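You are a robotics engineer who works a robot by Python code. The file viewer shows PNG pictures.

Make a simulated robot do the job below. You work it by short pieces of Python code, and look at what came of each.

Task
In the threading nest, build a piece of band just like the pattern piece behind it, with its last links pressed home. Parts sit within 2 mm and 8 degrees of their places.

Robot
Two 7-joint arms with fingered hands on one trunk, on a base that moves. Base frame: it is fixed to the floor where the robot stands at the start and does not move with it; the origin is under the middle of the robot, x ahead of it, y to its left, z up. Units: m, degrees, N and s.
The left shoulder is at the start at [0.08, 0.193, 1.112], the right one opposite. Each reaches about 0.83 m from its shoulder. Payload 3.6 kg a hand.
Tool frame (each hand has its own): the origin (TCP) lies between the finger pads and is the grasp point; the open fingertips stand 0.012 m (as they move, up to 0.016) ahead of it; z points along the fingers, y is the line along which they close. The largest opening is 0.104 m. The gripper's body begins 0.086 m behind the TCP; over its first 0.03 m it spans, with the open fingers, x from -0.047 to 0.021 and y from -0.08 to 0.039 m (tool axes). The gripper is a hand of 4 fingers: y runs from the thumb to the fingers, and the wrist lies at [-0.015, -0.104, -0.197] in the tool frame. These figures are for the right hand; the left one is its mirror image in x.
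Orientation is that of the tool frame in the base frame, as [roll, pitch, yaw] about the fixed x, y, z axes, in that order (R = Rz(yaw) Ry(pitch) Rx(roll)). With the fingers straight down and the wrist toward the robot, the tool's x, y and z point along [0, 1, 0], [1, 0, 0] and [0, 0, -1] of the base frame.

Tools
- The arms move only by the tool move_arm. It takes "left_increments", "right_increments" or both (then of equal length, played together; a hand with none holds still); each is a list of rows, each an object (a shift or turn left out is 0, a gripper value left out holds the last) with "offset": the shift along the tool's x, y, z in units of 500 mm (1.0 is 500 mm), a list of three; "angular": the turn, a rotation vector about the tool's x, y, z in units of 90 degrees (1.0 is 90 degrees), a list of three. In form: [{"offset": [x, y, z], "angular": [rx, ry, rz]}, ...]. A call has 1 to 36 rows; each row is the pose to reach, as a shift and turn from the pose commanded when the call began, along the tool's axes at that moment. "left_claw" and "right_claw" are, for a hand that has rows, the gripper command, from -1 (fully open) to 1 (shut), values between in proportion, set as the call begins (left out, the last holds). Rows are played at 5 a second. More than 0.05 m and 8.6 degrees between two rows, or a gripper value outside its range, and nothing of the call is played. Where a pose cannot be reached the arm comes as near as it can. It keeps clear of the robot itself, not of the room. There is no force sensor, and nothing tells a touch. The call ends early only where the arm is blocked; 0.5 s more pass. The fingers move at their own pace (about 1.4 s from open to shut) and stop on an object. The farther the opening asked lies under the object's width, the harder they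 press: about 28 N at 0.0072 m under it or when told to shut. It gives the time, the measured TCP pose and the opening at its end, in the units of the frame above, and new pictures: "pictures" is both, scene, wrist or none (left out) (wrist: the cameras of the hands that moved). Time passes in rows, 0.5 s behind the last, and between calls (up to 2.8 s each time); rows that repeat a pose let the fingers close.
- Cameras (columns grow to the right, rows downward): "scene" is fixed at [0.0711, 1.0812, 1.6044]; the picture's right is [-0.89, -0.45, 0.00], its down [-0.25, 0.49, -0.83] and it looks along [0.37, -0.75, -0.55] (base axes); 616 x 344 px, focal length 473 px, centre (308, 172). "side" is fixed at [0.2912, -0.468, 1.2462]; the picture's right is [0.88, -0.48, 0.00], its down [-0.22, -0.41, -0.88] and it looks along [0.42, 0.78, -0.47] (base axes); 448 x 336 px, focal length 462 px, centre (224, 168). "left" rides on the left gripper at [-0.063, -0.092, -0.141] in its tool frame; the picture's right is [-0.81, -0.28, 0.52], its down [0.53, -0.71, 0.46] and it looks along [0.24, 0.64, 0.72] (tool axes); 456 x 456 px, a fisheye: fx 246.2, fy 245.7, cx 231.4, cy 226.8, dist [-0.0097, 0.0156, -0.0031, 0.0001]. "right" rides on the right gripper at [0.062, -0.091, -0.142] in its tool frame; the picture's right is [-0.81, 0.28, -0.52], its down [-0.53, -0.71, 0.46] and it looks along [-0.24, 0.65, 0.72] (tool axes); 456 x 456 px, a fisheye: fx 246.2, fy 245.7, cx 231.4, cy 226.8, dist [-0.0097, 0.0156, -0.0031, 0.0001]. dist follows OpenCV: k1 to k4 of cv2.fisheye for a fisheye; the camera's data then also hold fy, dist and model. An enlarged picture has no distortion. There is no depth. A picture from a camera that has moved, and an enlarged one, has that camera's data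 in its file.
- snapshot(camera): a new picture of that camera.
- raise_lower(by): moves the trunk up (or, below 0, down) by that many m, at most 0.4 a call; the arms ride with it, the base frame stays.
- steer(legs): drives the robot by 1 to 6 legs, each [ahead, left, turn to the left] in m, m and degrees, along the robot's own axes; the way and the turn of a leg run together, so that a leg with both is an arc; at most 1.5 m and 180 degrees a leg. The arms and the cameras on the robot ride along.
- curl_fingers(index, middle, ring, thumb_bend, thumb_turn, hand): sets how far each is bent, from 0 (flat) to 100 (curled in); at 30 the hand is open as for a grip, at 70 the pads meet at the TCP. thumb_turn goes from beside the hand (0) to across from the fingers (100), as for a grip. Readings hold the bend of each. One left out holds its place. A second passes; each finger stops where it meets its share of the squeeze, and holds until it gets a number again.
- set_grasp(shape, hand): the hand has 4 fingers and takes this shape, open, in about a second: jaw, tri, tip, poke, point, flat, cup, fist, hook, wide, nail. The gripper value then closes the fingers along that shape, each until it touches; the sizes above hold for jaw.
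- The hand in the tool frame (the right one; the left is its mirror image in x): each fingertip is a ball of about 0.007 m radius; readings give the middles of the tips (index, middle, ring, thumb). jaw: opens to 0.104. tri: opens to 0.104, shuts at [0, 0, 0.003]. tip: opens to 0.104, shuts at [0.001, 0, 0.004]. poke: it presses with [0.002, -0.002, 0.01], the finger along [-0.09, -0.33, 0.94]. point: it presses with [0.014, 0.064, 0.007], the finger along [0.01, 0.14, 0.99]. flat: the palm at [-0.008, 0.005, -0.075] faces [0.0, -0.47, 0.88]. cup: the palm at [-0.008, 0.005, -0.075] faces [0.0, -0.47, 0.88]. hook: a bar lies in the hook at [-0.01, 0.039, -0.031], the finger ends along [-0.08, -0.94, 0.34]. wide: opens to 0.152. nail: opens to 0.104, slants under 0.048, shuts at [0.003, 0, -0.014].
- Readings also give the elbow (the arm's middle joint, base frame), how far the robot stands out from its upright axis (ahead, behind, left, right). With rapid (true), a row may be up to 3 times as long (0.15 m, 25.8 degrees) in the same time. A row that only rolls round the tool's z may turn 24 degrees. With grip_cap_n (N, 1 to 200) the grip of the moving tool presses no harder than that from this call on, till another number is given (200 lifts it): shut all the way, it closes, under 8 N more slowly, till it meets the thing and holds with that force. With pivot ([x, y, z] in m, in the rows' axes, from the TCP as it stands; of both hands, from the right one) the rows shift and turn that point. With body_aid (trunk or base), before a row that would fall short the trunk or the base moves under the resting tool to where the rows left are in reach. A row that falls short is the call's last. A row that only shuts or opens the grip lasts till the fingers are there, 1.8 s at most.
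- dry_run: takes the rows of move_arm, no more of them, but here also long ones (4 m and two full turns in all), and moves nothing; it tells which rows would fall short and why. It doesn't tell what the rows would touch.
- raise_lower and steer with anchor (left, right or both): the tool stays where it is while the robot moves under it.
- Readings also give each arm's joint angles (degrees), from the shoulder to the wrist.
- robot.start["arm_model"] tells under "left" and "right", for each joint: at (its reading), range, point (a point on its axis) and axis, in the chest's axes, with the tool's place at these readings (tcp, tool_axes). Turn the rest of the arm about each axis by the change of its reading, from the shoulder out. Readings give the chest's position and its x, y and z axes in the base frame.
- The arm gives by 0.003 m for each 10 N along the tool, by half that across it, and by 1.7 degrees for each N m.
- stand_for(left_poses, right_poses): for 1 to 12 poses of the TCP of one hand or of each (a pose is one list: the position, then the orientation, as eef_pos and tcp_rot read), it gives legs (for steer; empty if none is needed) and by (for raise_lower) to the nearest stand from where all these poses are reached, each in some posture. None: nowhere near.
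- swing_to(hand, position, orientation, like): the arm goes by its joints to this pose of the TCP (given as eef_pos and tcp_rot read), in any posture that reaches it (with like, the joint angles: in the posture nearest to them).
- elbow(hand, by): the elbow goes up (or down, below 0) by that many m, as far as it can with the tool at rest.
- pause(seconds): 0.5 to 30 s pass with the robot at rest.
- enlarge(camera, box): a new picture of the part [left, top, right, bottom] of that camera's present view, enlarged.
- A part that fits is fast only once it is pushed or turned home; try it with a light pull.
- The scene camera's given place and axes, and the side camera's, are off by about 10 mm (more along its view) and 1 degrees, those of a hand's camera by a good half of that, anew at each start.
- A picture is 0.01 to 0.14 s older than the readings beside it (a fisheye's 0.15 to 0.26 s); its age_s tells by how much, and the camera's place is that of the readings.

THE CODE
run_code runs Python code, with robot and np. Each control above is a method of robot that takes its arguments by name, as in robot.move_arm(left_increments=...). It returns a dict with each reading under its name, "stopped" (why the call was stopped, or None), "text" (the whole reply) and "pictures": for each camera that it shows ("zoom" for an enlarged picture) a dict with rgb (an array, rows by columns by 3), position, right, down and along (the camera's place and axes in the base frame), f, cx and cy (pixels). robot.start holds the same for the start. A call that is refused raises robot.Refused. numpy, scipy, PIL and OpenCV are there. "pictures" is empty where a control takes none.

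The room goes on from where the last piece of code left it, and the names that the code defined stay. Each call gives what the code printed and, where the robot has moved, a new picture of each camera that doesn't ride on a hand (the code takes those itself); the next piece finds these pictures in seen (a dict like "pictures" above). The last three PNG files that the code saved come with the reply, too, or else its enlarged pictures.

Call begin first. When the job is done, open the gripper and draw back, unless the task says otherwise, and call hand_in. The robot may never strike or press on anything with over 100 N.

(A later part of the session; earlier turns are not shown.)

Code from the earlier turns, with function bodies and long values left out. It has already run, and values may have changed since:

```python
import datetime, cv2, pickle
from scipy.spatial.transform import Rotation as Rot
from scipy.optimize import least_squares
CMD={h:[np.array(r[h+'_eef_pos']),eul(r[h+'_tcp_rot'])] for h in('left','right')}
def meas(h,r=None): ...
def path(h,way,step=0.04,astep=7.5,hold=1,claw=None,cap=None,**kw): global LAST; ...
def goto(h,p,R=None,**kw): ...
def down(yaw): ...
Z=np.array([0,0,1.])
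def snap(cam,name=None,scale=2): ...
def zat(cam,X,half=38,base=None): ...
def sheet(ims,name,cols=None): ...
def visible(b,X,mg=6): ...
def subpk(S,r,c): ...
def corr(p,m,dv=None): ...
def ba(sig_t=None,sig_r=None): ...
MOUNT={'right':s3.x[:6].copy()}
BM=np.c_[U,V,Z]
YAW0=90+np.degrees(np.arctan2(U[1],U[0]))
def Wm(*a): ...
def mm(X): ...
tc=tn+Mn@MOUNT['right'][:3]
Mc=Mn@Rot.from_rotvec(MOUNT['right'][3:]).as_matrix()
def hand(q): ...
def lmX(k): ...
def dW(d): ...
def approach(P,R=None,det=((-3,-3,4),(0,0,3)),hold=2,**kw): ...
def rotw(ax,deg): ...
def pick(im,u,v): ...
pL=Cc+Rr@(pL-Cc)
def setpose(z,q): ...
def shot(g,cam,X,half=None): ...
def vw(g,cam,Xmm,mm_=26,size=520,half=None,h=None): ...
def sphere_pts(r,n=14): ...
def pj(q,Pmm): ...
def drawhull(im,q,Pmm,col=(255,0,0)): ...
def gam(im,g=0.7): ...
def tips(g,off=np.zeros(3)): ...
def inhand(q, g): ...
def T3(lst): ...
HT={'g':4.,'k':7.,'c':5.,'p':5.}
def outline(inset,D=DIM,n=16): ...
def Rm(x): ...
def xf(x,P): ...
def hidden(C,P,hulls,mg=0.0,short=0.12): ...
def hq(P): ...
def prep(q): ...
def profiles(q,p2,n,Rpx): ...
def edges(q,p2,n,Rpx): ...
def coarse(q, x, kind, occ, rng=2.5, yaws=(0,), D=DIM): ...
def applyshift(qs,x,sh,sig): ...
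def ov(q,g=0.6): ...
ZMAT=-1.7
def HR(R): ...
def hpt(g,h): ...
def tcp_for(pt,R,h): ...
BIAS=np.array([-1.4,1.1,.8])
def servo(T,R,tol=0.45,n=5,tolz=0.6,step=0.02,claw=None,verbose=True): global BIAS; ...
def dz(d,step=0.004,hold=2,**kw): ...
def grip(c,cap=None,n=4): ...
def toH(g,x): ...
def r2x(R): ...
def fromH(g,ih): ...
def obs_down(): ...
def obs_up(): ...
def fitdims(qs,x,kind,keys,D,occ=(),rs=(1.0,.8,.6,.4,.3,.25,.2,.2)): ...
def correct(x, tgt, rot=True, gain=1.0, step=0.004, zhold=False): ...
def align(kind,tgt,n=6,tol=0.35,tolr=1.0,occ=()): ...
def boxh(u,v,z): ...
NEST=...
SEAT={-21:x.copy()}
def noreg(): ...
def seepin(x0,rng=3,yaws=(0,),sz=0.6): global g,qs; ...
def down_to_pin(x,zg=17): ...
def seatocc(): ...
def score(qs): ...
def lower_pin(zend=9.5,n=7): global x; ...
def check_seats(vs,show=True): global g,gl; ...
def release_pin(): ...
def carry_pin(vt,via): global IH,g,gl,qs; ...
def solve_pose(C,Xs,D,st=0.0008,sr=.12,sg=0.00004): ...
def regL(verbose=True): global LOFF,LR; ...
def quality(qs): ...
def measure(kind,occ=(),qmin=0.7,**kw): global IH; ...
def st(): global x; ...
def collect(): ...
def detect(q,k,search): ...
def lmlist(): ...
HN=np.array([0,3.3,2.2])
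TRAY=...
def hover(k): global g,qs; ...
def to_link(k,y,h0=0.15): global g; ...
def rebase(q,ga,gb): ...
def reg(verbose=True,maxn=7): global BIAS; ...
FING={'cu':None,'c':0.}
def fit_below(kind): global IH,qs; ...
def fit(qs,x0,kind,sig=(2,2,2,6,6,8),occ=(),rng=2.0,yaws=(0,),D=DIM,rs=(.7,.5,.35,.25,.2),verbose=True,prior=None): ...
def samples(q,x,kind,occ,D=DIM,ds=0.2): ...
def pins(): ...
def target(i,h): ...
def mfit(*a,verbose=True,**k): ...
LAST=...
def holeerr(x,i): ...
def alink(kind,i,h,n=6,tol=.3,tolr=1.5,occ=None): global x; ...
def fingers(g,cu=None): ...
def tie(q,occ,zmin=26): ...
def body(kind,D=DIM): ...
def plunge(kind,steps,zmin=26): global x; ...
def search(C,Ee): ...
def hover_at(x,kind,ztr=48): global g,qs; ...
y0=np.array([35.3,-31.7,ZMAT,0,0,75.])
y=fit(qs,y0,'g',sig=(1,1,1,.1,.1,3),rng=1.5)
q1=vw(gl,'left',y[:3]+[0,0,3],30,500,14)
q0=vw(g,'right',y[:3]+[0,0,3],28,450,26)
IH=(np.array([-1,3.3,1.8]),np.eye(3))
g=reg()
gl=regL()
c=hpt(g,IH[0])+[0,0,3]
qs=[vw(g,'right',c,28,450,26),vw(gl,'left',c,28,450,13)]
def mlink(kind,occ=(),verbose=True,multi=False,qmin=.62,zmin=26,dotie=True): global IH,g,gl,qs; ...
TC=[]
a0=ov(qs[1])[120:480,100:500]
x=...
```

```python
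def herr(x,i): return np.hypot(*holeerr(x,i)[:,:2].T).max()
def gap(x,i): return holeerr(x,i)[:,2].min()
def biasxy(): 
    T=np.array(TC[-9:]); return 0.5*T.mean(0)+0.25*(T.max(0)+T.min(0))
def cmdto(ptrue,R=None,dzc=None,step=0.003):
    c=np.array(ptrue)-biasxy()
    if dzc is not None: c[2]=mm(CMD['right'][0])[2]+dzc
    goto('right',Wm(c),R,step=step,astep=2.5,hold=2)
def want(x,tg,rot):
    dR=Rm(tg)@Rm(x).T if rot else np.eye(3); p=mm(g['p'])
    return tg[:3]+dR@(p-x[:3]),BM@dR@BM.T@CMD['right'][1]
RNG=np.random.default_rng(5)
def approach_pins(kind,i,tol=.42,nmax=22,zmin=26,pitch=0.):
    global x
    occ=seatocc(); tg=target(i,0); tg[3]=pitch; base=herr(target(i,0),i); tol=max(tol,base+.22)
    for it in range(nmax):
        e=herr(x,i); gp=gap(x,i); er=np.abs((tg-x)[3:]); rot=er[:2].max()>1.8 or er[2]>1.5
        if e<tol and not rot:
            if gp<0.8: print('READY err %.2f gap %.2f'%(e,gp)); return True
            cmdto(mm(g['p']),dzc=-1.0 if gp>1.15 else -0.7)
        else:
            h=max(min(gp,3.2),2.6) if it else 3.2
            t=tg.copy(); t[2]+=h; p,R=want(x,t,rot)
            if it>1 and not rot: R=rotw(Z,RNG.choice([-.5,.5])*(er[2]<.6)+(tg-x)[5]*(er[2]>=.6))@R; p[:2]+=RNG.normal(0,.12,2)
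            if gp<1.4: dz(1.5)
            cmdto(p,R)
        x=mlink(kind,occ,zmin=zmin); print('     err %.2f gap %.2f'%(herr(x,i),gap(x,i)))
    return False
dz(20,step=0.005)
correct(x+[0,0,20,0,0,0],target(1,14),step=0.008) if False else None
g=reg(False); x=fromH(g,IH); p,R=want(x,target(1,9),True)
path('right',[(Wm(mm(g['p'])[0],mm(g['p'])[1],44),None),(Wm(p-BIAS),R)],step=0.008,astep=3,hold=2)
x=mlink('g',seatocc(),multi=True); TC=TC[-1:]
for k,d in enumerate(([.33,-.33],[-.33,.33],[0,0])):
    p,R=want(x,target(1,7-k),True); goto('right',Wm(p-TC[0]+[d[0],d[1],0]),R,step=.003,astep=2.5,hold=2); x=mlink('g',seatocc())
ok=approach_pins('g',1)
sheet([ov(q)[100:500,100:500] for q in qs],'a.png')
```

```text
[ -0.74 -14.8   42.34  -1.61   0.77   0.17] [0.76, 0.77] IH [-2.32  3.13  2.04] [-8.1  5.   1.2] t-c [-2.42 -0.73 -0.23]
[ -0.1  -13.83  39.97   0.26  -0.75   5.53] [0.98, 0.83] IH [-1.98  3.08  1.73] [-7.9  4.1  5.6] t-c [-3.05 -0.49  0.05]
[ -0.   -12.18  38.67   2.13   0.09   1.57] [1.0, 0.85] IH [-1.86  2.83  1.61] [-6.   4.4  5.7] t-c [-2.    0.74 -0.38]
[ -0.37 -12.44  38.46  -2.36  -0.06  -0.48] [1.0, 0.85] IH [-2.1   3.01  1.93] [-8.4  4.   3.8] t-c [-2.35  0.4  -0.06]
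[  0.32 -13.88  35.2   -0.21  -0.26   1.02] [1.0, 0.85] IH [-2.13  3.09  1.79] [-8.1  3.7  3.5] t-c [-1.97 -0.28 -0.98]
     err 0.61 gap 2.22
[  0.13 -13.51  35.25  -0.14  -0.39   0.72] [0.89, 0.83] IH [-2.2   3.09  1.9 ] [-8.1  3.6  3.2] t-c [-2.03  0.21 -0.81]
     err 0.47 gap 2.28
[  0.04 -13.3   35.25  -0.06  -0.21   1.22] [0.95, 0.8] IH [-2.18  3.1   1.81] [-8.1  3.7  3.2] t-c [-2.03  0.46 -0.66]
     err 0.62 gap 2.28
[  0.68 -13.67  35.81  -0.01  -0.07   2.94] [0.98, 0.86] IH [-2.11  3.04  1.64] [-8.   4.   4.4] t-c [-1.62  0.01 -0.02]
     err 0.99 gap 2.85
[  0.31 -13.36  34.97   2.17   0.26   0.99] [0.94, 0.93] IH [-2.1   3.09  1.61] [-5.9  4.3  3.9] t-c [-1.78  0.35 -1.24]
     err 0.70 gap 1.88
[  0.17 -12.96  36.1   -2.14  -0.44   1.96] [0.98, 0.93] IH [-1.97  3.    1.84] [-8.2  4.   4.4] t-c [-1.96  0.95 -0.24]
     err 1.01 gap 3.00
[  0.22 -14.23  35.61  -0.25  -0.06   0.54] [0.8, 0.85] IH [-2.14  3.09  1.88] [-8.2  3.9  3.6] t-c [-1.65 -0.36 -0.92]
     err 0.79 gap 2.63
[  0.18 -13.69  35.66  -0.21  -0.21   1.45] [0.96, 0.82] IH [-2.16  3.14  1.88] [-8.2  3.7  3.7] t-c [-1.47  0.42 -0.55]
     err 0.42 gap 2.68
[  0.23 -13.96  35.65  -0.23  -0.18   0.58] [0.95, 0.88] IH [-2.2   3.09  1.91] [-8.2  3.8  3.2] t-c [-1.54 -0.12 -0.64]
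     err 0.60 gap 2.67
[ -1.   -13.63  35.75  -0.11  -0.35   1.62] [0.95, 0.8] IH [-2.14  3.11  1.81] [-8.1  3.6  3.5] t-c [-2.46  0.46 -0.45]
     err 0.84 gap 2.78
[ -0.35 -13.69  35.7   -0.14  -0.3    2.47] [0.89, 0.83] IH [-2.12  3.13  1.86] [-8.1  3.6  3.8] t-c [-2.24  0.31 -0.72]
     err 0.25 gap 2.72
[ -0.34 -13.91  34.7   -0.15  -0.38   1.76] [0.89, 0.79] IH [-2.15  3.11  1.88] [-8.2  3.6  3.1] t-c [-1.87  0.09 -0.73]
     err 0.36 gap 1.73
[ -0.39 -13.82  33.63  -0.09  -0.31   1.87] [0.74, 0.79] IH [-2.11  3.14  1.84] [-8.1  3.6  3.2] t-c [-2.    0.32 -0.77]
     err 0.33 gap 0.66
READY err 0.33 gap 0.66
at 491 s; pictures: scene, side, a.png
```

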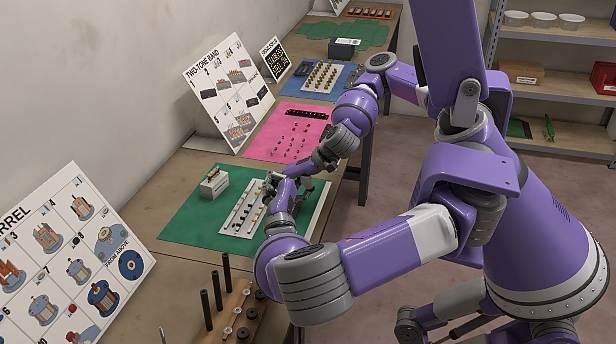

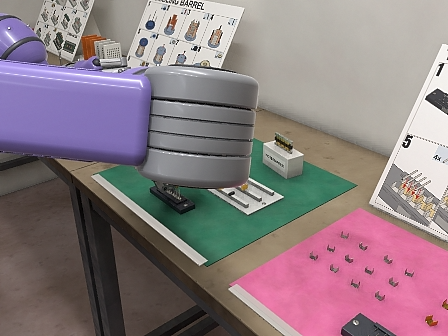

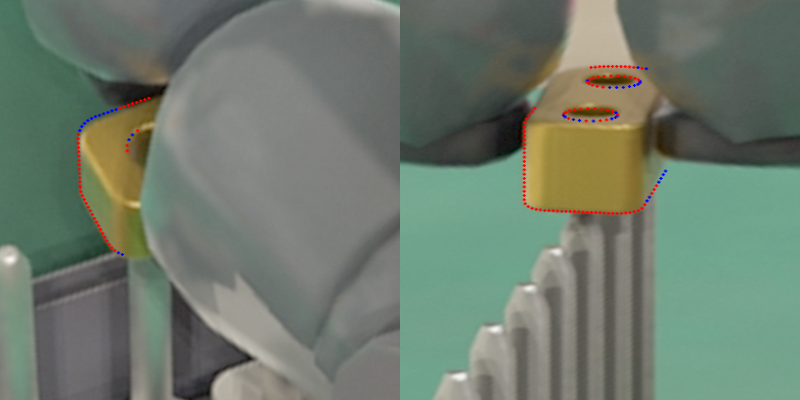

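```python
def holeblob(q,x,kind,s):
    H=HT[kind]; c=pj(q,xf(x,[[0,s,H-.05]]))[0]; sc=q['f']/np.linalg.norm(x[:3]-mm(q['position']))
    a=np.linspace(0,2*np.pi,40,endpoint=False); F=prep(q)[...,:2].mean(2)
    ring=lambda r: pj(q,xf(x,np.c_[r*np.cos(a),s+r*np.sin(a),np.full(40,H-.05)]))-c
    inn=np.vstack([ring(r) for r in(.5,.8,1.0)]); out=np.vstack([ring(r) for r in(1.55,1.8)])
    dx=np.arange(-.8*sc,.8*sc); dy=np.arange(-.45*sc,.45*sc); GX,GY=np.meshgrid(dx,dy)
    def mean(P): return np.mean([cv2.remap(F,(GX+c[0]+p[0]-.5).astype(np.float32),(GY+c[1]+p[1]-.5).astype(np.float32),cv2.INTER_LINEAR) for p in P],0)
    S=mean(out)-mean(inn); r,k=np.unravel_index(S[1:-1,1:-1].argmax(),(S.shape[0]-2,S.shape[1]-2)); u,v=subpk(S,r+1,k+1)
    return c+[dx[0]+u-.5,dy[0]+v-.5],S.max(),sc,c
im=cv2.resize(gam(qs[1]['rgb'])[130:340,190:400],None,fx=3,fy=3,interpolation=cv2.INTER_CUBIC)
for s in(3.5,-3.5):
    p,sco,sc,c=holeblob(qs[1],x,'g',s); print(s,(p-c)/sc,sco); cv2.circle(im,(int((p[0]-190)*3),int((p[1]-130)*3)),3,(255,0,0),-1); cv2.circle(im,(int((c[0]-190)*3),int((c[1]-130)*3)),3,(0,0,255),-1)
sheet([im],'a.png')
```

```text
3.5 [ 0.0884 -0.0713] 3.3255339
-3.5 [-0.1908 -0.0085] 3.6665154
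at 491 s; pictures: a.png
```

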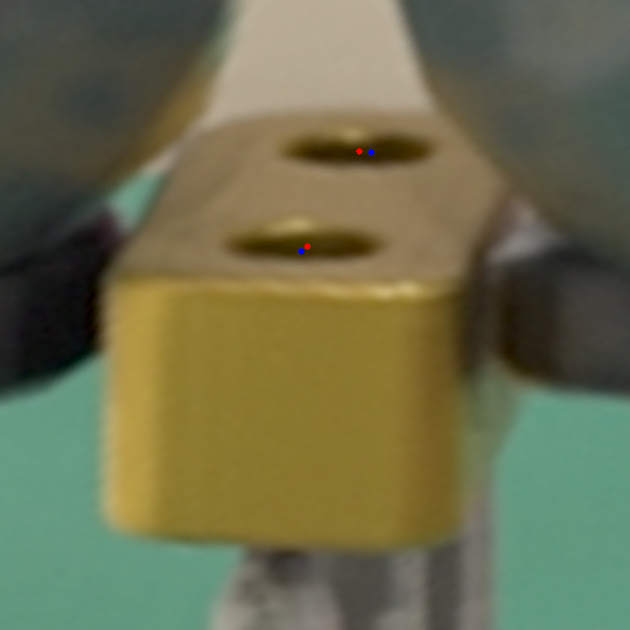

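```python
def refine_blobs(qs,x,kind,oc):
    q=qs[1]; pts=[]
    for s in(3.5,-3.5):
        p,sco,sc,c=holeblob(q,x,kind,s)
        if sco>(1.2 if kind=='g' else .5): pts.append((np.array([0,s,HT[kind]-.02]),p))
    if len(pts)<2: return x
    x0=x.copy()
    for R in(.4,.3,.2):
        data=[]
        for qq in qs:
            Pl,n,bi,idx,sc=samples(qq,x,kind,oc)
            if qq is q: Pl,n=Pl[bi==0],n[bi==0]
            p2=pj(qq,xf(x,Pl)); off,w=edges(qq,p2,n,max(3,int(R*sc))); data.append((qq,Pl,n,p2+off[:,None]*n,w,sc))
        def f(y):
            r=[((pj(qq,xf(y,Pl))-t)*n).sum(1)/sc*w/0.1 for qq,Pl,n,t,w,sc in data]
            b=np.array([(pj(q,xf(y,[P]))[0]-p)/sc for P,p in pts])/0.1
            return np.concatenate(r+[np.tile(b[:,0],12),np.tile(b[0,1]-b[1,1],20),np.tile(b[:,1].mean(),4),(y-x0)/[1,1,1,3,3,3]])
        if R==.4:
            x=least_squares(lambda y:np.r_[np.concatenate([(pj(q,xf(y,[P]))[0]-p)/sc/.05 for P,p in pts]),(y-x0)/[.3,.1,.1,3,1,4]],x).x; continue
        x=least_squares(f,x,loss='cauchy',f_scale=.8).x
    for qq,Pl,n,t,w,sc in data:
        e=np.abs(((pj(qq,xf(x,Pl))-t)*n).sum(1))/sc; qq['fit']=(pj(qq,xf(x,Pl)),(e<0.12)&(w>0.2))
    return x
def mlink(kind,occ=(),verbose=True,multi=False,qmin=.62,zmin=26,dotie=True,blobs=True):
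    global IH,g,gl,qs
    g=reg(False); gl=regL(False); x0=fromH(g,IH); c=x0[:3]+[0,1,-1]; qs=[vw(g,'right',c,28,600,26),vw(gl,'left',c,28,600,15)]; fg=fingers(g); oc=fg+list(occ)
    ts=[tie(q,fg+[hq(xf(x0,body(kind)[0]*1.08))],zmin) if dotie else (np.zeros(2),0) for q in qs]
    x=fit(qs,x0,kind,sig=(1,1,1,5,5,5),occ=oc,rng=0,rs=(.45,.35,.25,.2),verbose=False)
    if multi or quality(qs)<.7:
        s0=score(qs); x1=x; x=mfit(qs,x0,kind,oc,[0,0,2],tu=(-5,0,5),ty=(-9,0,9),rng=1.3,sig=(2,2,2,6,8,8),verbose=False)
        if score(qs)<s0: x=fit(qs,x1,kind,sig=(1,1,1,5,5,5),occ=oc,rng=0,rs=(.25,.2),verbose=False)
    if blobs and kind!='c': x=refine_blobs(qs,x,kind,oc)
    IH=toH(g,x); FING['c']=IH[0][0]; tcv=mm(g['p'])-mm(CMD['right'][0]); TC.append(tcv)
    if verbose: print(x.round(2),[round(float(q['fit'][1].mean()),2) for q in qs],'IH',IH[0].round(2),r2x(IH[1]).round(1),'t-c',tcv.round(2))
    if quality(qs)<qmin: sheet([ov(q) for q in qs],'a.png'); raise RuntimeError('poor fit')
    return x
x=mlink('g',seatocc()); print(holeerr(x,1).round(2)); a0=ov(qs[1])[120:480,120:480]
if herr(x,1)<.5:
    cmdto(mm(g['p']),dzc=-1.0); x=mlink('g',seatocc(),qmin=0); print(holeerr(x,1).round(2))
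sheet([a0]+[ov(q)[120:480,120:480] for q in qs],'a.png')
```

```text
Traceback (most recent call last):
  File "code106", line 38, in <module>
    x=mlink('g',seatocc()); print(holeerr(x,1).round(2)); a0=ov(qs[1])[120:480,120:480]
  File "code106", line 33, in mlink
    if blobs and kind!='c': x=refine_blobs(qs,x,kind,oc)
                              ~~~~~~~~~~~~^^^^^^^^^^^^^^
  File "code106", line 21, in refine_blobs
    x=least_squares(f,x,loss='cauchy',f_scale=.8).x
      ~~~~~~~~~~~~~^^^^^^^^^^^^^^^^^^^^^^^^^^^^^^
  File "code106", line 17, in f
    b=np.array([(pj(q,xf(y,[P]))[0]-p)/sc for P,p in pts])/0.1
                                       ^^
UnboundLocalError: cannot access local variable 'sc' where it is not associated with a value
at 491 s; pictures: 4192_zoom.png, 4193_zoom.png, 4194_zoom.png
```

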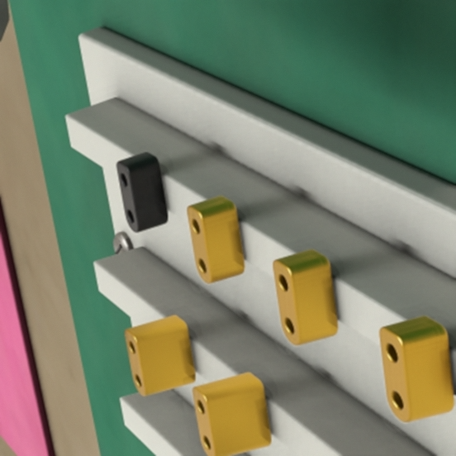

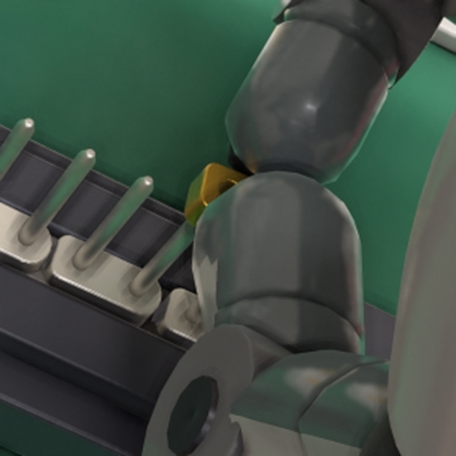

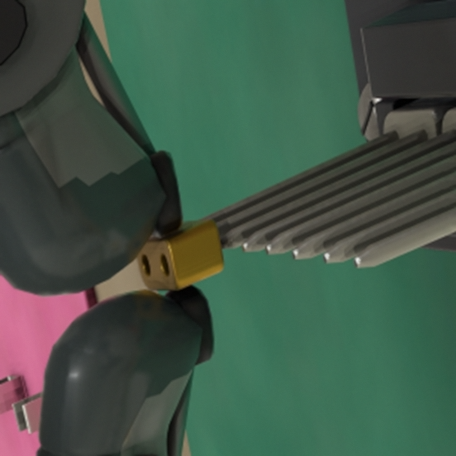

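```python
def refine_blobs(qs,x,kind,oc):
    q=qs[1]; pts=[]
    for s in(3.5,-3.5):
        p,sco,SC,c=holeblob(q,x,kind,s)
        if sco>(1.2 if kind=='g' else .5): pts.append((np.array([0,s,HT[kind]-.02]),p))
    if len(pts)<2: print('   (no holes seen)'); return x
    x0=x.copy()
    x=least_squares(lambda y:np.r_[np.concatenate([(pj(q,xf(y,[P]))[0]-p)/SC/.05 for P,p in pts]),(y-x0)/[.3,.1,.1,3,1,4]],x).x
    for R in(.3,.2):
        data=[]
        for qq in qs:
            Pl,n,bi,idx,sc=samples(qq,x,kind,oc)
            if qq is q: Pl,n=Pl[bi==0],n[bi==0]
            p2=pj(qq,xf(x,Pl)); off,w=edges(qq,p2,n,max(3,int(R*sc))); data.append((qq,Pl,n,p2+off[:,None]*n,w,sc))
        def f(y):
            r=[((pj(qq,xf(y,Pl))-t)*n).sum(1)/s_*w/0.1 for qq,Pl,n,t,w,s_ in data]
            b=np.array([(pj(q,xf(y,[P]))[0]-p)/SC for P,p in pts])/0.1
            return np.concatenate(r+[np.tile(b[:,0],12),np.tile(b[0,1]-b[1,1],20),np.tile(b[:,1].mean(),4),(y-x0)/[1,1,1,3,3,3]])
        x=least_squares(f,x,loss='cauchy',f_scale=.8).x
    for qq,Pl,n,t,w,sc in data:
        e=np.abs(((pj(qq,xf(x,Pl))-t)*n).sum(1))/sc; qq['fit']=(pj(qq,xf(x,Pl)),(e<0.12)&(w>0.2))
    return x
x=mlink('g',seatocc()); print(holeerr(x,1).round(2)); a0=ov(qs[1])[120:480,120:480]
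if herr(x,1)<.5:
    cmdto(mm(g['p']),dzc=-1.0); x=mlink('g',seatocc(),qmin=0); print(holeerr(x,1).round(2))
sheet([a0]+[ov(q)[120:480,120:480] for q in qs],'a.png')
```

```text
[ -0.32 -13.81  33.59   0.3   -0.7    4.13] [0.98, 0.68] IH [-2.01  3.16  1.78] [-7.7  3.2  5.5] t-c [-2.02  0.31 -0.77]
[[ 0.03  0.09  0.62]
 [-0.29 -0.23  0.64]]
[ -0.37 -13.83  32.58   0.2   -0.02   4.48] [1.0, 0.66] IH [-2.08  3.16  1.89] [-7.8  3.9  5.8] t-c [-1.91  0.27 -0.87]
[[ 0.    0.07 -0.39]
 [-0.37 -0.25 -0.37]]
at 491 s; pictures: scene, side, a.png
```

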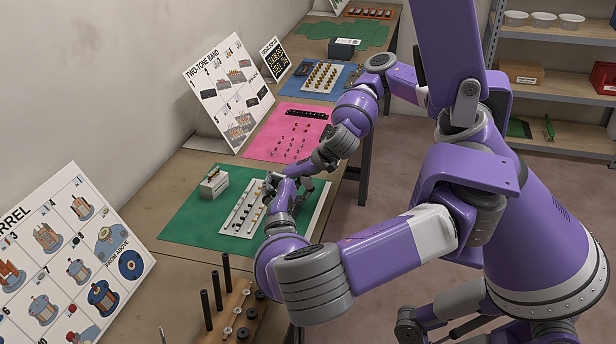

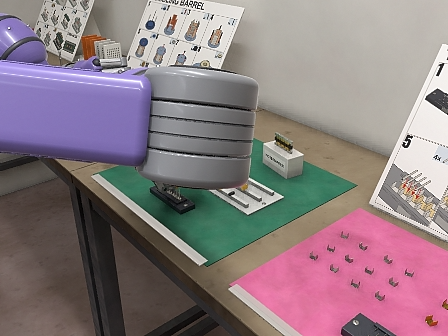

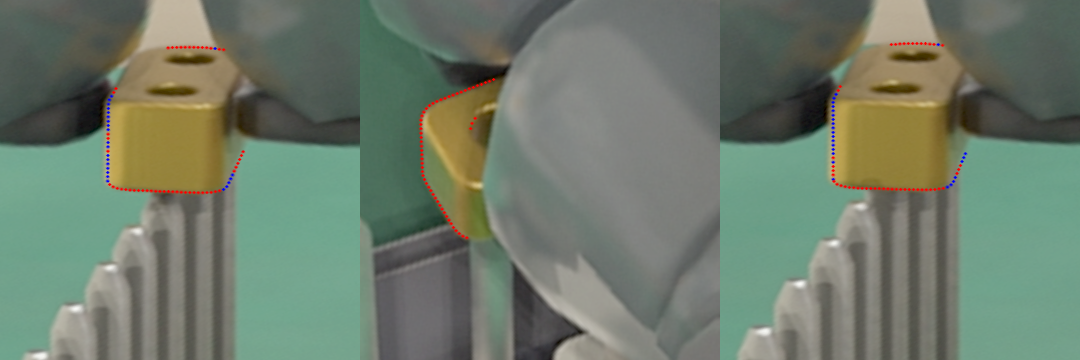

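```python
def refine_blobs(qs,x,kind,oc):
    q=qs[1]; pts=[]
    for s in(3.5,-3.5):
        p,sco,SC,c=holeblob(q,x,kind,s)
        if sco>(1.2 if kind=='g' else .5): pts.append((np.array([0,s,HT[kind]-.02]),p))
    if len(pts)<2: return x
    x0=x.copy(); bl=lambda y: np.array([(pj(q,xf(y,[P]))[0]-p)/SC for P,p in pts])
    x=least_squares(lambda y:np.r_[(bl(y)[0]-bl(y)[1])/.03,(xf(y,[[0,6,2]])-xf(x0,[[0,6,2]]))[0]/.03,(y-x0)[3:]/[4,.5,5]],x).x
    for R in(.3,.2):
        data=[]
        for qq in qs:
            Pl,n,bi,idx,sc=samples(qq,x,kind,oc)
            if qq is q: Pl,n=Pl[bi==0],n[bi==0]
            p2=pj(qq,xf(x,Pl)); off,w=edges(qq,p2,n,max(3,int(R*sc))); data.append((qq,Pl,n,p2+off[:,None]*n,w,sc))
        def f(y):
            r=[((pj(qq,xf(y,Pl))-t)*n).sum(1)/s_*w/0.1 for qq,Pl,n,t,w,s_ in data]; b=bl(y)/.1
            return np.concatenate(r+[np.tile(b[0]-b[1],15),np.tile(b.mean(0),3),(y-x0)/[1,1,1,3,3,3]])
        x=least_squares(f,x,loss='cauchy',f_scale=.8).x
    for qq,Pl,n,t,w,sc in data:
        e=np.abs(((pj(qq,xf(x,Pl))-t)*n).sum(1))/sc; qq['fit']=(pj(qq,xf(x,Pl)),(e<0.12)&(w>0.2))
    return x
def push_on(kind,steps,centre=2,zmin=26):
    global x
    for k,d in enumerate(steps):
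        ih=IH; z0=x[2]
        if k<centre: cmdto(mm(g['p']),dzc=-d)
        else: dz(-d,step=0.0012)
        x=mlink(kind,seatocc(),qmin=0,zmin=zmin,blobs=x[2]>30)
        dr=np.abs(r2x(IH[1])-r2x(ih[1]))
        if IH[0][2]-ih[0][2]>.55 or dr[:2].max()>4.5 or quality(qs)<.55 or TC[-1][2]-np.median(np.array(TC[-8:])[:,2])>1.1: print('CHECK'); return False
    return True
push_on('g',[1,1,1,1.5,2])
sheet([ov(q)[60:540,60:540] for q in qs],'a.png')
```

```text
[ -0.18 -13.82  32.03   0.28  -0.99   3.89] [1.0, 0.92] IH [-1.97  3.06  1.67] [-7.7  2.9  5.3] t-c [-1.87  0.2  -0.2 ]
[ -0.23 -13.74  31.53   0.42  -1.74   4.04] [1.0, 0.82] IH [-2.    3.15  1.99] [-7.6  2.2  5.5] t-c [-1.94  0.25 -0.04]
[  0.13 -14.09  29.52   0.53  -1.86   4.37] [1.0, 0.83] IH [-1.73  2.88  1.89] [-7.5  2.1  5.8] t-c [-1.85  0.16 -0.92]
[ -0.01 -14.03  28.54   0.71  -0.99   3.07] [1.0, 0.81] IH [-1.88  2.93  1.88] [-7.3  3.   4.4] t-c [-1.84  0.16 -0.39]
[ -0.05 -13.97  26.6   -0.25  -1.27   3.51] [1.0, 0.94] IH [-1.94  2.99  1.93] [-8.3  2.7  4.9] t-c [-1.83  0.17 -0.38]
at 495 s; pictures: scene, side, a.png
```

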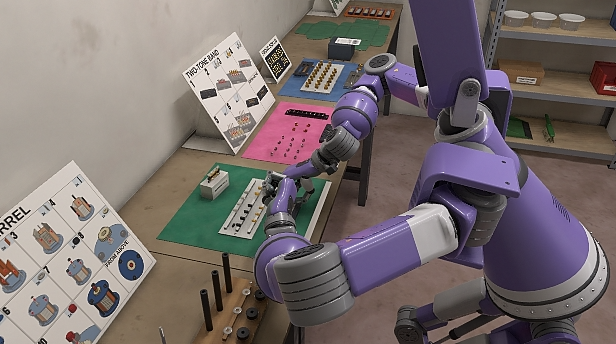

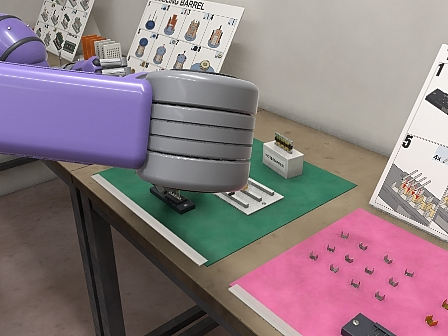

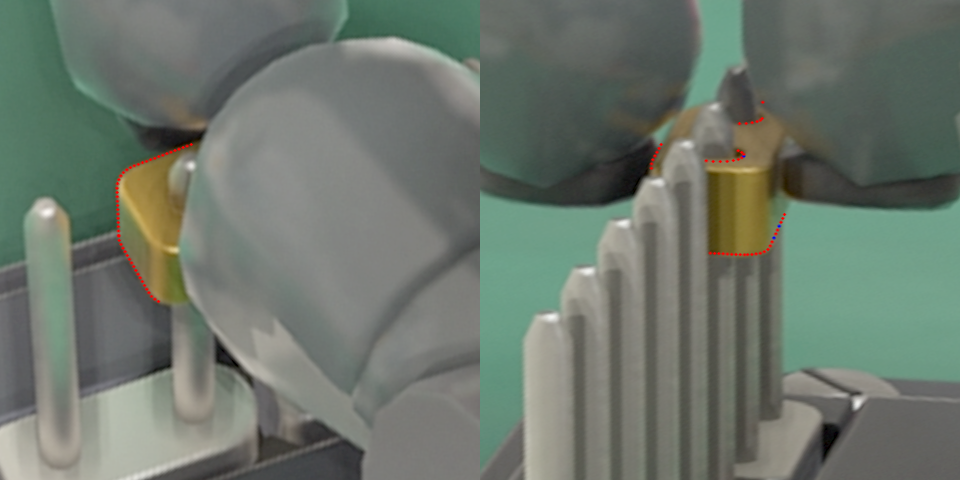

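```python
def let_go(up=14):
    grip(0.9,5,3); grip(0.85,5,2); FING['cu']=None; dz(up,step=0.006); goto('right',Wm(12,-34,52),down(YAW0),step=0.012,astep=5,hold=2)
PLACED={}
def partocc(skip=None): return [hq(xf(x,body(k[0])[0])) for k,x in PLACED.items() if k!=skip]
def check_seats(vs=(-21,-7,7,21),show=True):
    global g,gl
    g=reg(False); gl=regL(False)
    for v in vs:
        x0=SEAT[v].copy(); c=x0[:3]+[0,0,12]; qq=[vw(g,'right',c,36,650,32),vw(gl,'left',c,36,650,20)]
        occ=NEST+fingers(g)+partocc()+[hq(xf(SEAT[w],b)) for w in SEAT if w!=v for b in body('p')]
        SEAT[v]=fit(qq,x0,'p',sig=(1,1,.5,3,3,3),occ=occ,rng=0,rs=(.6,.45,.35,.25,.2),prior=np.r_[x0[:2],8.3,0,0,0])
    print('spacing',np.diff(pins()[:,1]).round(2),'u',pins()[:,0].round(2))
    if show: sheet([gam(vw(g,'right',(0,0,20),70,700,56,h=500)['rgb']),gam(vw(gl,'left',(0,0,22),40,500,24)['rgb'])],'a.png')
let_go(); PLACED['g1']=np.array([-.15,-13.8,13.6,0,0,0]); check_seats()
```

```text
w 0.0059 [0.0037, 0.0099, -0.0131] [0.0018, -0.0107, -0.0155] [74.0, 94.0, 96.0, 50.0, 100.0]
w 0.0074 [0.0033, 0.0105, -0.0132] [0.0016, -0.0117, -0.0138] [74.0, 93.0, 95.0, 50.0, 100.0]
fit [  0.   -21.18   8.22  -0.18   0.02   1.01] sd [0.07 0.08 0.09 0.24 0.22 0.36] ['188/199', '137/155']
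fit [-0.25 -7.09  8.31 -0.02  0.06  0.27] sd [0.07 0.09 0.11 0.29 0.24 0.34] ['185/193', '143/159']
fit [-0.2   6.71  8.35 -0.01 -0.03 -0.66] sd [0.05 0.05 0.09 0.18 0.18 0.33] ['229/238', '169/185']
fit [-0.27 21.37  8.37 -0.07 -0.02 -0.12] sd [0.05 0.06 0.1  0.21 0.17 0.3 ] ['208/225', '257/277']
spacing [7.   7.02 7.   6.8  7.   7.68 7.  ] u [ 0.07 -0.05 -0.21 -0.24 -0.26 -0.17 -0.28 -0.27]
at 499 s; pictures: scene, side, a.png
```

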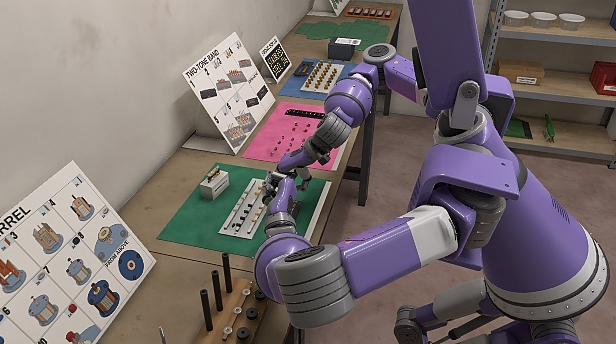

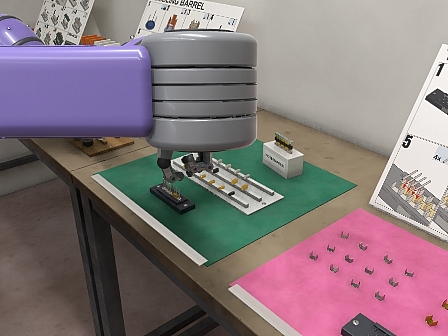

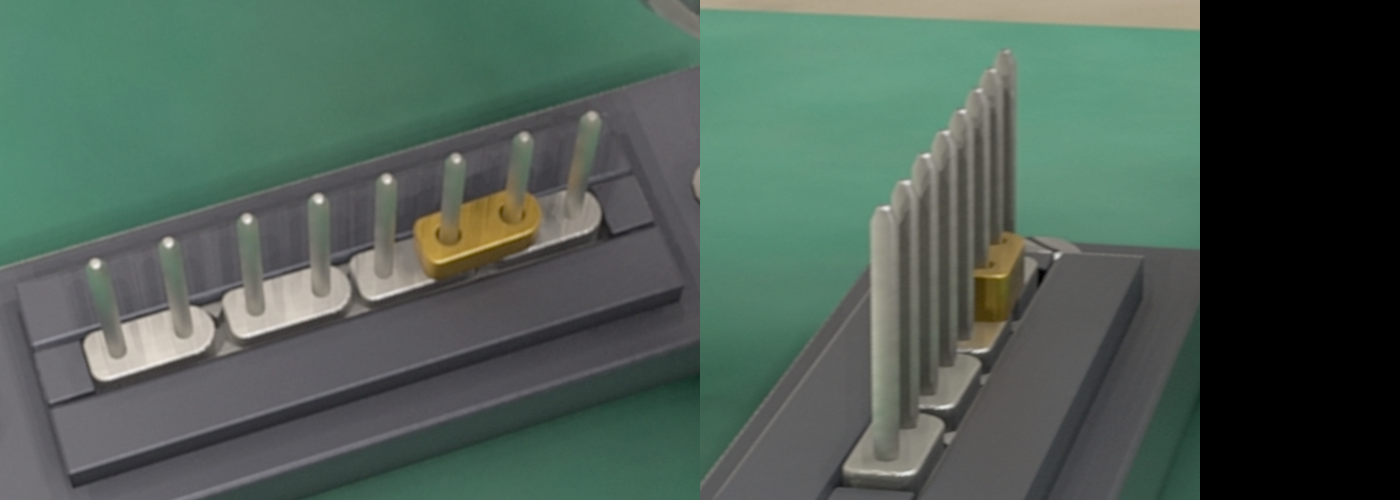

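```python
def pick(k,h0=-0.6,cap=5):
    global g,IH,y,a0
    FING['cu']=None; y=hover(k); print('quality',quality(qs))
    assert quality(qs)>.75 and np.hypot(*(y-TRAY[k])[:2])<1.0
    y=TRAY[k].copy() if k[0]!='c' else y
    e=to_link(k,y,h0); assert np.hypot(*e[:2])<1.0
    grip(1.0,cap,8); dz(4,step=0.002); dz(8,step=0.004); g=reg(False); a0=gam(vw(g,'right',y[:3]+[0,0,14],26,400,26)['rgb'])
def bring(k,i,zmin=26,ih=None):
    global g,IH,x,TC
    kind=k[0]; IH=ih or (np.array([-2.,3.1,1.7]),Rm([0,0,0,-7,4,3])); FING.update(cu={'g':8.2,'k':9.2,'c':8.6}[kind],c=IH[0][0])
    c=mm(CMD['right'][0]); tg=target(i,10); R=BM@(Rm(tg)@IH[1].T)@BM.T@down(YAW0); T=tcp_for(tg[:3],R,IH[0])
    path('right',[(Wm(c[0],c[1],46),None),(Wm(T-[-2,0,0]),R)],step=0.008,astep=4,hold=2)
    if np.linalg.norm(CMD['left'][0]-pL)>0.01: obs_down()
    x=mlink(kind,seatocc(),multi=True,zmin=zmin); TC=TC[-1:]
def seed(kind,i,zmin=26):
    global x
    for k,d in enumerate(([.33,-.33],[-.33,.33],[0,0])):
        p,R=want(x,target(i,7.5-1.3*k),True); goto('right',Wm(p-np.mean(TC,0)+[d[0],d[1],0]),R,step=.003,astep=2.5,hold=2); x=mlink(kind,seatocc(),zmin=zmin)
pick('g2'); bring('g2',3)
sheet([a0]+[ov(q)[100:500,100:500] for q in qs],'a.png')
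```

```text
reg 11 of 11 rms 0.027 true-cmd [-0.63  1.23 -0.36]
fit [83.03 69.9  10.27 -0.    0.   90.23] sd [0.06 0.08 0.05 0.1  0.1  1.25] ['111/118']
quality 0.940677966101695
 servo err [-0.14  0.34  0.49]
reg 11 of 11 rms 0.041 true-cmd [-0.9   0.74 -0.17]
at link, err [-0.39  0.16 -0.84]
reg 11 of 11 rms 0.035 true-cmd [-0.96  0.86  0.01]
at link, err [-0.33  0.04 -0.17]
w 0.0014 [0.004, 0.0075, -0.0136] [0.0032, -0.0093, -0.0152] [75.0, 100.0, 100.0, 50.0, 100.0]
[ 0.67  0.9  41.66 -4.24 -2.12 -2.48] [0.98, 0.73] IH [-0.86  3.22  0.46] [-11.2   1.7   0.4] t-c [-2.3   0.89 -0.24]
at 520 s; pictures: scene, side, a.png
```

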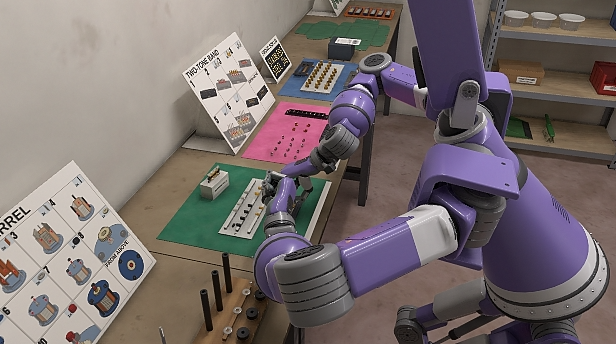

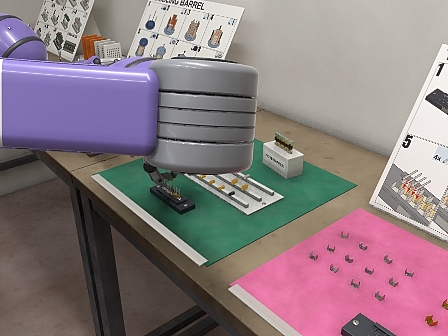

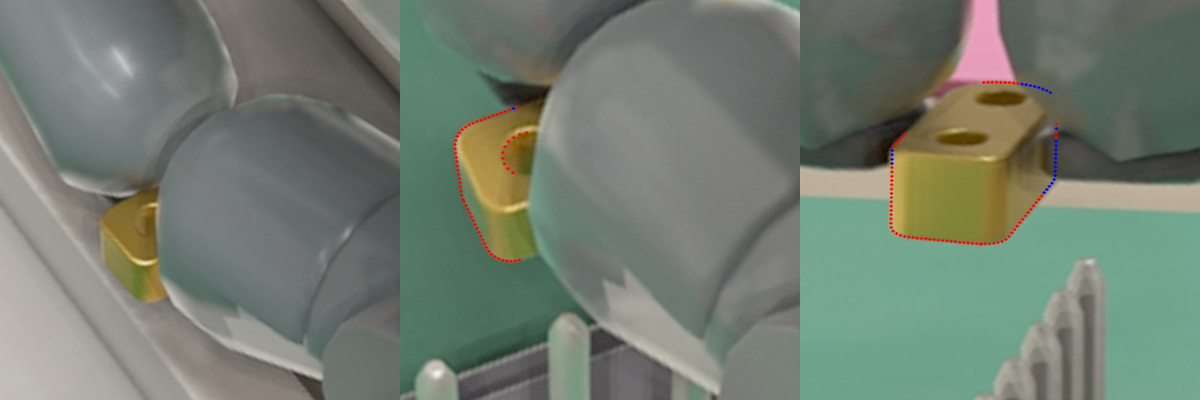

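```python
seed('g',3); ok=approach_pins('g',3)
print(holeerr(x,3).round(2)); sheet([ov(q)[100:500,100:500] for q in qs],'a.png')
```

```text
[ 0.79 -0.91 40.32 -0.23  0.04 -0.37] [1.0, 0.98] IH [-0.94  3.18  0.45] [-11.5   1.9   0.4] t-c [-1.53  0.52 -0.44]
[-0.3  -0.86 38.97 -0.37  0.72  0.04] [1.0, 0.99] IH [-0.85  3.11  0.31] [-11.6   2.2   0.2] t-c [-1.74 -0.27 -0.44]
[-0.21 -0.57 37.47 -0.29 -0.4   0.14] [1.0, 1.0] IH [-0.94  3.15  0.44] [-11.7   2.    0.3] t-c [-1.71 -0.03 -0.96]
[-0.09 -0.62 36.51 -0.23 -0.69  0.28] [1.0, 0.97] IH [-0.92  3.16  0.4 ] [-11.7   1.7   0.5] t-c [-1.74 -0.16 -0.25]
     err 0.56 gap 3.46
[-0.18 -0.47 36.56 -0.27 -0.38  0.15] [1.0, 0.96] IH [-0.94  3.16  0.41] [-11.7   2.    0.4] t-c [-1.77 -0.03 -0.21]
     err 0.39 gap 3.51
[-0.06 -0.56 35.35 -0.27 -0.28  0.26] [0.98, 0.93] IH [-0.9   3.13  0.31] [-11.7   2.1   0.5] t-c [-1.77  0.14 -0.32]
     err 0.52 gap 2.30
[-0.25 -0.23 36.05 -0.08 -0.66  1.4 ] [1.0, 0.92] IH [-0.9   3.15  0.44] [-11.9   1.7   0.9] t-c [-1.8   0.34 -0.23]
     err 0.17 gap 3.01
[-0.33 -0.32 34.51 -0.03 -0.21  1.09] [1.0, 0.97] IH [-0.99  3.19  0.55] [-11.8   2.2   0.5] t-c [-1.84  0.14 -0.88]
     err 0.23 gap 1.48
[-0.24 -0.24 33.48 -0.09 -0.48  1.62] [1.0, 0.97] IH [-0.89  3.15  0.43] [-11.8   1.9   1. ] t-c [-1.88  0.34 -0.79]
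     err 0.19 gap 0.44
[-0.4  -0.2  35.36 -0.27 -0.16 -0.15] [1.0, 0.98] IH [-0.92  3.16  0.45] [-11.9   1.7   0.8] t-c [-1.84  0.09 -0.83]
     err 0.20 gap 2.31
[-1.1  -0.44 34.   -0.32  3.    2.83] [1.0, 0.97] IH [-1.51  3.18  0.12] [-12.    4.9   3.4] t-c [-1.92 -0.29 -0.85]
     err 1.03 gap 0.96
Traceback (most recent call last):
  File "code111", line 2, in <module>
    seed('g',3); ok=approach_pins('g',3)
                    ~~~~~~~~~~~~~^^^^^^^
  File "code104", line 28, in approach_pins
    x=mlink(kind,occ,zmin=zmin); print('     err %.2f gap %.2f'%(herr(x,i),gap(x,i)))
  File "code106", line 27, in mlink
    g=reg(False); gl=regL(False); x0=fromH(g,IH); c=x0[:3]+[0,1,-1]; qs=[vw(g,'right',c,28,600,26),vw(gl,'left',c,28,600,15)]; fg=fingers(g); oc=fg+list(occ)
  File "code84", line 39, in reg
    if not ok: raise RuntimeError('right registration doubtful %s %d'%(ks,len(obs)))
               ^^^^^^^^^^^^^^^^^^^^^^^^^^^^^^^^^^^^^^^^^^^^^^^^^^^^^^^^^^^^^^^^^^^^^
RuntimeError: right registration doubtful ['sL', 'tL', 'bl', 'k4', 'g4', 'k2', 'g3'] 12
at 531 s; pictures: scene, side, 4644_zoom.png, 4645_zoom.png, 4646_zoom.png
```

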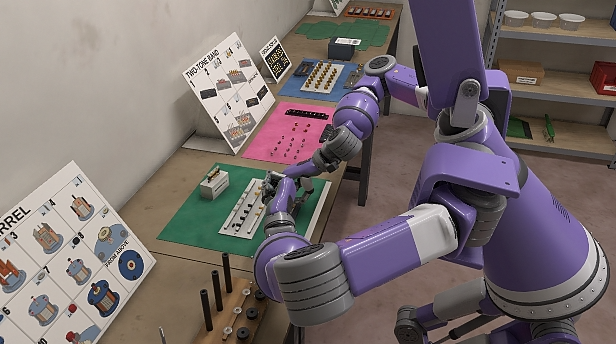

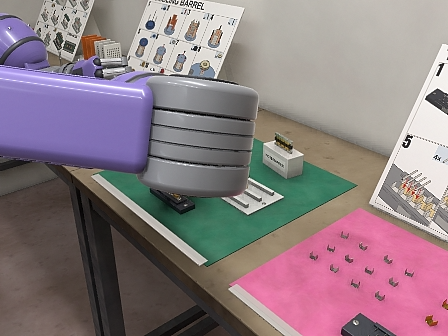

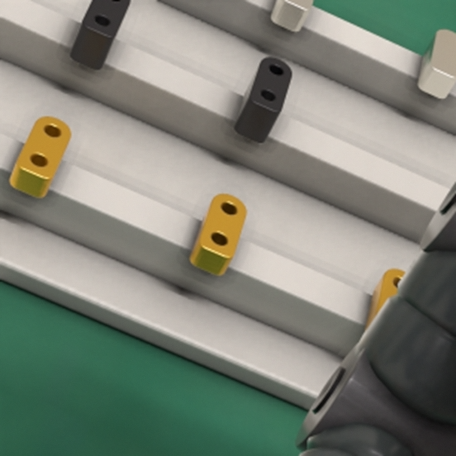

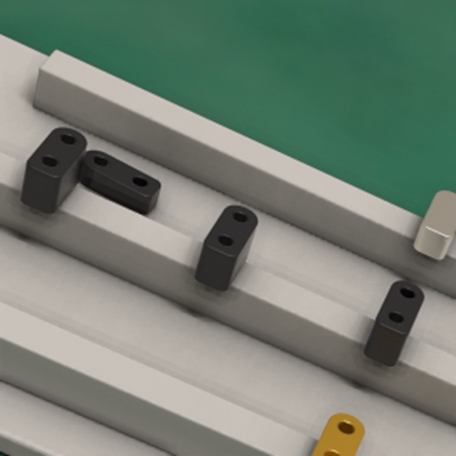

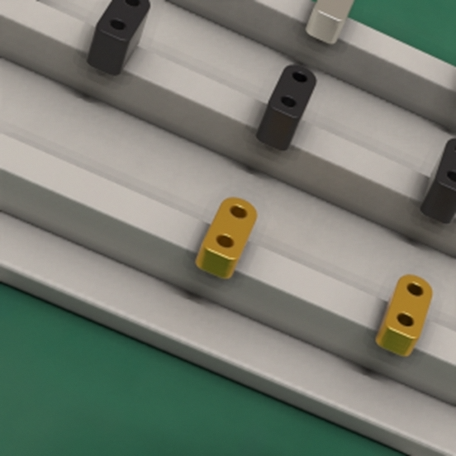

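```python
print(LAST['text'][:900]); print('cmd',mm(CMD['right'][0]),'meas',mm(meas('right')[0]),BIAS)
r=robot.snapshot(camera='right'); print({k:r[k] for k in r if k in('right_eef_pos','time_s','chest position')})
try: g=reg()
except Exception as e: print(e)
gl=regL(); sheet([gam(vw(gl,'left',(0,0,35),30,500,15)['rgb'])],'a.png')
```

```text
time_s: 530.9
left_eef_pos: [0.5666, 0.3333, 0.9962]
left_tcp_rot: [78.9, -68.4, 81.8]
left_gripper_width: 0.0
left_shape: fist
left_bend: [100.0, 100.0, 100.0, 86.0, 85.0]
left_fingertips: [[-0.0042, -0.0047, -0.0579], [0.009, -0.0072, -0.0571], [0.024, -0.0098, -0.0631], [-0.0187, 0.0176, -0.0201]]
left_joint angles: [-50.9, 128.8, 47.0, 117.8, -100.7, -50.8, 101.5]
left_elbow: [0.267, 0.6726, 1.1284]
right_eef_pos: [0.5525, 0.1982, 0.834]
right_tcp_rot: [174.7, -12.2, 98.7]
right_gripper_width: 0.0
right_shape: nail
right_bend: [75.0, 100.0, 100.0, 50.0, 100.0]
right_fingertips: [[0.0033, 0.0064, -0.0141], [-0.0083, -0.0028, -0.0571], [-0.0246, -0.0051, -0.0636], [0.0021, -0.009, -0.0147]]
right_joint angles: [116.1, 52.1, -107.8, 133.0, 26.8, -69.2, 105.9]
right_elbow: [0.4441, -0.1558, 1.0907]
right joints allow a turn about the tool's z of: [90.0, -60.0]
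trunk travel left (down, up
cmd [ 2.9188 -3.4128 35.5713] meas [ 1.3377 -3.0401 34.    ] [-1.8829 -0.0601 -0.8052]
{}
right registration doubtful ['sL', 'tL', 'bl', 'k4', 'g4', 'k2', 'g3'] 12
regL 13 of 13 rms 0.057 cam [-48.09 242.9   97.67]
at 531 s; pictures: a.png
```

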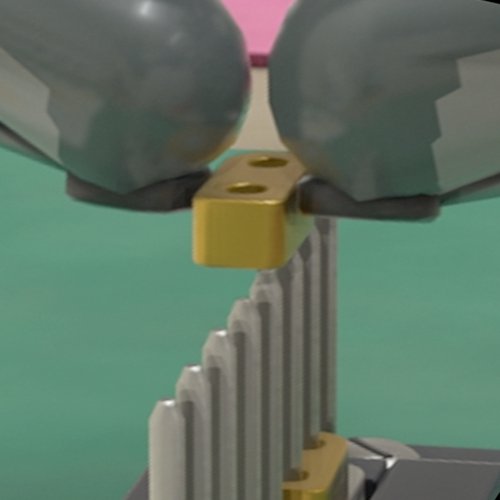

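```python
b=snap('right'); bc=corr(b,MOUNT['right']); pm,Rmz=hand(bc); p2=CMD['right'][0]+dW(BIAS); bc['position']=bc['position']+p2-pm
print('reading rot vs cmd',np.degrees(Rot.from_matrix(Rmz@CMD['right'][1].T).as_rotvec()@BM))
ks=['sL','tL','bl','k4','g4','k2','g3']; obs=[]
for k in ks:
    o=detect(setpose(zat('right',lmX(k),26,bc),bc),k,2.5); obs+=o
    for X,d in o:
        C=bc['position']; print(k,(mm(C+d*(X[2]-C[2])/d[2])-mm(X)).round(2))
xx,e,use=solve_pose(bc['position'],np.array([o[0] for o in obs]),np.array([o[1] for o in obs])); print(xx[:3]*1000,np.degrees(xx[3:]),e.round(2),use)
sheet([np.zeros((8,8,3),np.uint8)],'a.png')
```

```text
reading rot vs cmd [ 0.013  -0.3375  0.2531]
sL [-0.07  0.18  0.  ]
tL [1.43 1.15 0.  ]
bl [1.74 1.15 0.  ]
bl [1.76 1.05 0.  ]
k4 [1.39 0.38 0.  ]
k4 [1.25 0.4  0.  ]
g4 [0.81 0.34 0.  ]
g4 [0.7  0.32 0.  ]
k2 [1.45 0.76 0.  ]
k2 [1.36 0.76 0.  ]
g3 [0.81 0.46 0.  ]
g3 [0.69 0.44 0.  ]
[1.4014 0.9413 0.9247] [-0.2794  0.47   -0.1697] [0.02 0.06 0.05 0.03 0.01 0.03 0.01 0.01 0.02 0.03 0.02 0.03] [ True  True  True  True  True  True  True  True  True  True  True  True]
at 531 s; pictures: a.png
```

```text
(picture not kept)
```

```python
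def reg(verbose=True,maxn=7):
    global BIAS
    b=snap('right'); bc=corr(b,MOUNT['right']); pm,Rr_=hand(bc); p2=CMD['right'][0]+dW(BIAS); R2=Rot.from_matrix([Rr_,CMD['right'][1]]).mean().as_matrix(); M=R2@Mc
    bc.update(position=p2+R2@tc,right=M[:,0],down=M[:,1],along=M[:,2])
    ks=[k for k in lmlist() if visible(bc,lmX(k),8) and np.linalg.norm(lmX(k)-bc['position'])<0.46][:maxn]
    Zs={k:zat('right',lmX(k),26,bc) for k in ks}; ok=False
    for search in(2.5,4):
        obs=[]
        for k in ks:
            try: obs+=detect(setpose(Zs[k],bc),k,search)
            except Exception as e: pass
        if len(obs)<3: break
        x,e,use=solve_pose(bc['position'],np.array([o[0] for o in obs]),np.array([o[1] for o in obs]),.0009,.18)
        q=corr(bc,np.zeros(6),x); p,R=hand(q)
        ok=use.sum()>=max(3,.7*len(obs)) and np.linalg.norm(p-p2)<0.0035 and np.degrees(np.linalg.norm(x[3:]))<0.9
        if ok: break
    if not ok: raise RuntimeError('right registration doubtful %s %d'%(ks,len(obs)))
    BIAS=0.5*BIAS+0.5*(p-CMD['right'][0])@BM*1000
    if verbose: print('reg',use.sum(),'of',len(obs),'rms %.3f'%np.sqrt((e[use]**2).mean()),'true-cmd',((p-CMD['right'][0])@BM*1000).round(2))
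    return {'b':b,'p':p,'R':R,'bc':q,'n':use.sum()}
def approach_pins(kind,i,tol=.42,nmax=22,zmin=26,pitch=0.):
    global x
    occ=seatocc(); tg=target(i,0); tg[3]=pitch; base=herr(target(i,0),i); tol=max(tol,base+.2)
    for it in range(nmax):
        e=herr(x,i); gp=gap(x,i); er=np.abs((tg-x)[3:]); tilt=er[:2].max()>2.5
        if e<tol and not tilt:
            if gp<0.8: print('READY err %.2f gap %.2f'%(e,gp)); return True
            cmdto(mm(g['p']),dzc=-1.0 if gp>1.15 else -0.7)
        else:
            rot=er[:2].max()>1.5 or er[2]>1.3
            h=max(min(gp,3.2),2.7); t=tg.copy(); t[2]+=h; p,R=want(x,t,rot)
            if it>1 and not rot: R=rotw(Z,RNG.choice([-.5,.5])*(er[2]<.6)+(tg-x)[5]*(er[2]>=.6))@R; p[:2]+=RNG.normal(0,.12,2)
            if gp<1.4: dz(1.5)
            cmdto(p,R)
        x=mlink(kind,occ,zmin=zmin,verbose=False); print(x.round(2),'q %.2f'%quality(qs),'IH',IH[0].round(1),r2x(IH[1]).round(0),'t-c',TC[-1].round(2),'err %.2f gap %.2f'%(herr(x,i),gap(x,i)))
    return False
x=mlink('g',seatocc()); ok=approach_pins('g',3)
if ok: push_on('g',[1,1,1,1.5,2])
sheet([ov(q)[100:500,100:500] for q in qs],'a.png')
```

```text
[-0.14 -0.46 35.53 -0.38 -0.32  1.18] [1.0, 0.95] IH [-1.48  3.09  0.08] [-12.4   4.4   4.7] t-c [-1.74 -0.15 -0.63]
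[-0.02 -0.47 34.39 -0.22 -1.2   0.76] q 0.96 IH [-1.5  3.1  0. ] [-12.   4.   4.] t-c [-1.65  0.02 -0.74] err 0.47 gap 1.34
Traceback (most recent call last):
  File "code114", line 38, in <module>
    x=mlink('g',seatocc()); ok=approach_pins('g',3)
                               ~~~~~~~~~~~~~^^^^^^^
  File "code114", line 36, in approach_pins
    x=mlink(kind,occ,zmin=zmin,verbose=False); print(x.round(2),'q %.2f'%quality(qs),'IH',IH[0].round(1),r2x(IH[1]).round(0),'t-c',TC[-1].round(2),'err %.2f gap %.2f'%(herr(x,i),gap(x,i)))
  File "code106", line 36, in mlink
    if quality(qs)<qmin: sheet([ov(q) for q in qs],'a.png'); raise RuntimeError('poor fit')
                                                             ^^^^^^^^^^^^^^^^^^^^^^^^^^^^^^
RuntimeError: poor fit
at 533 s; pictures: scene, side, a.png
```

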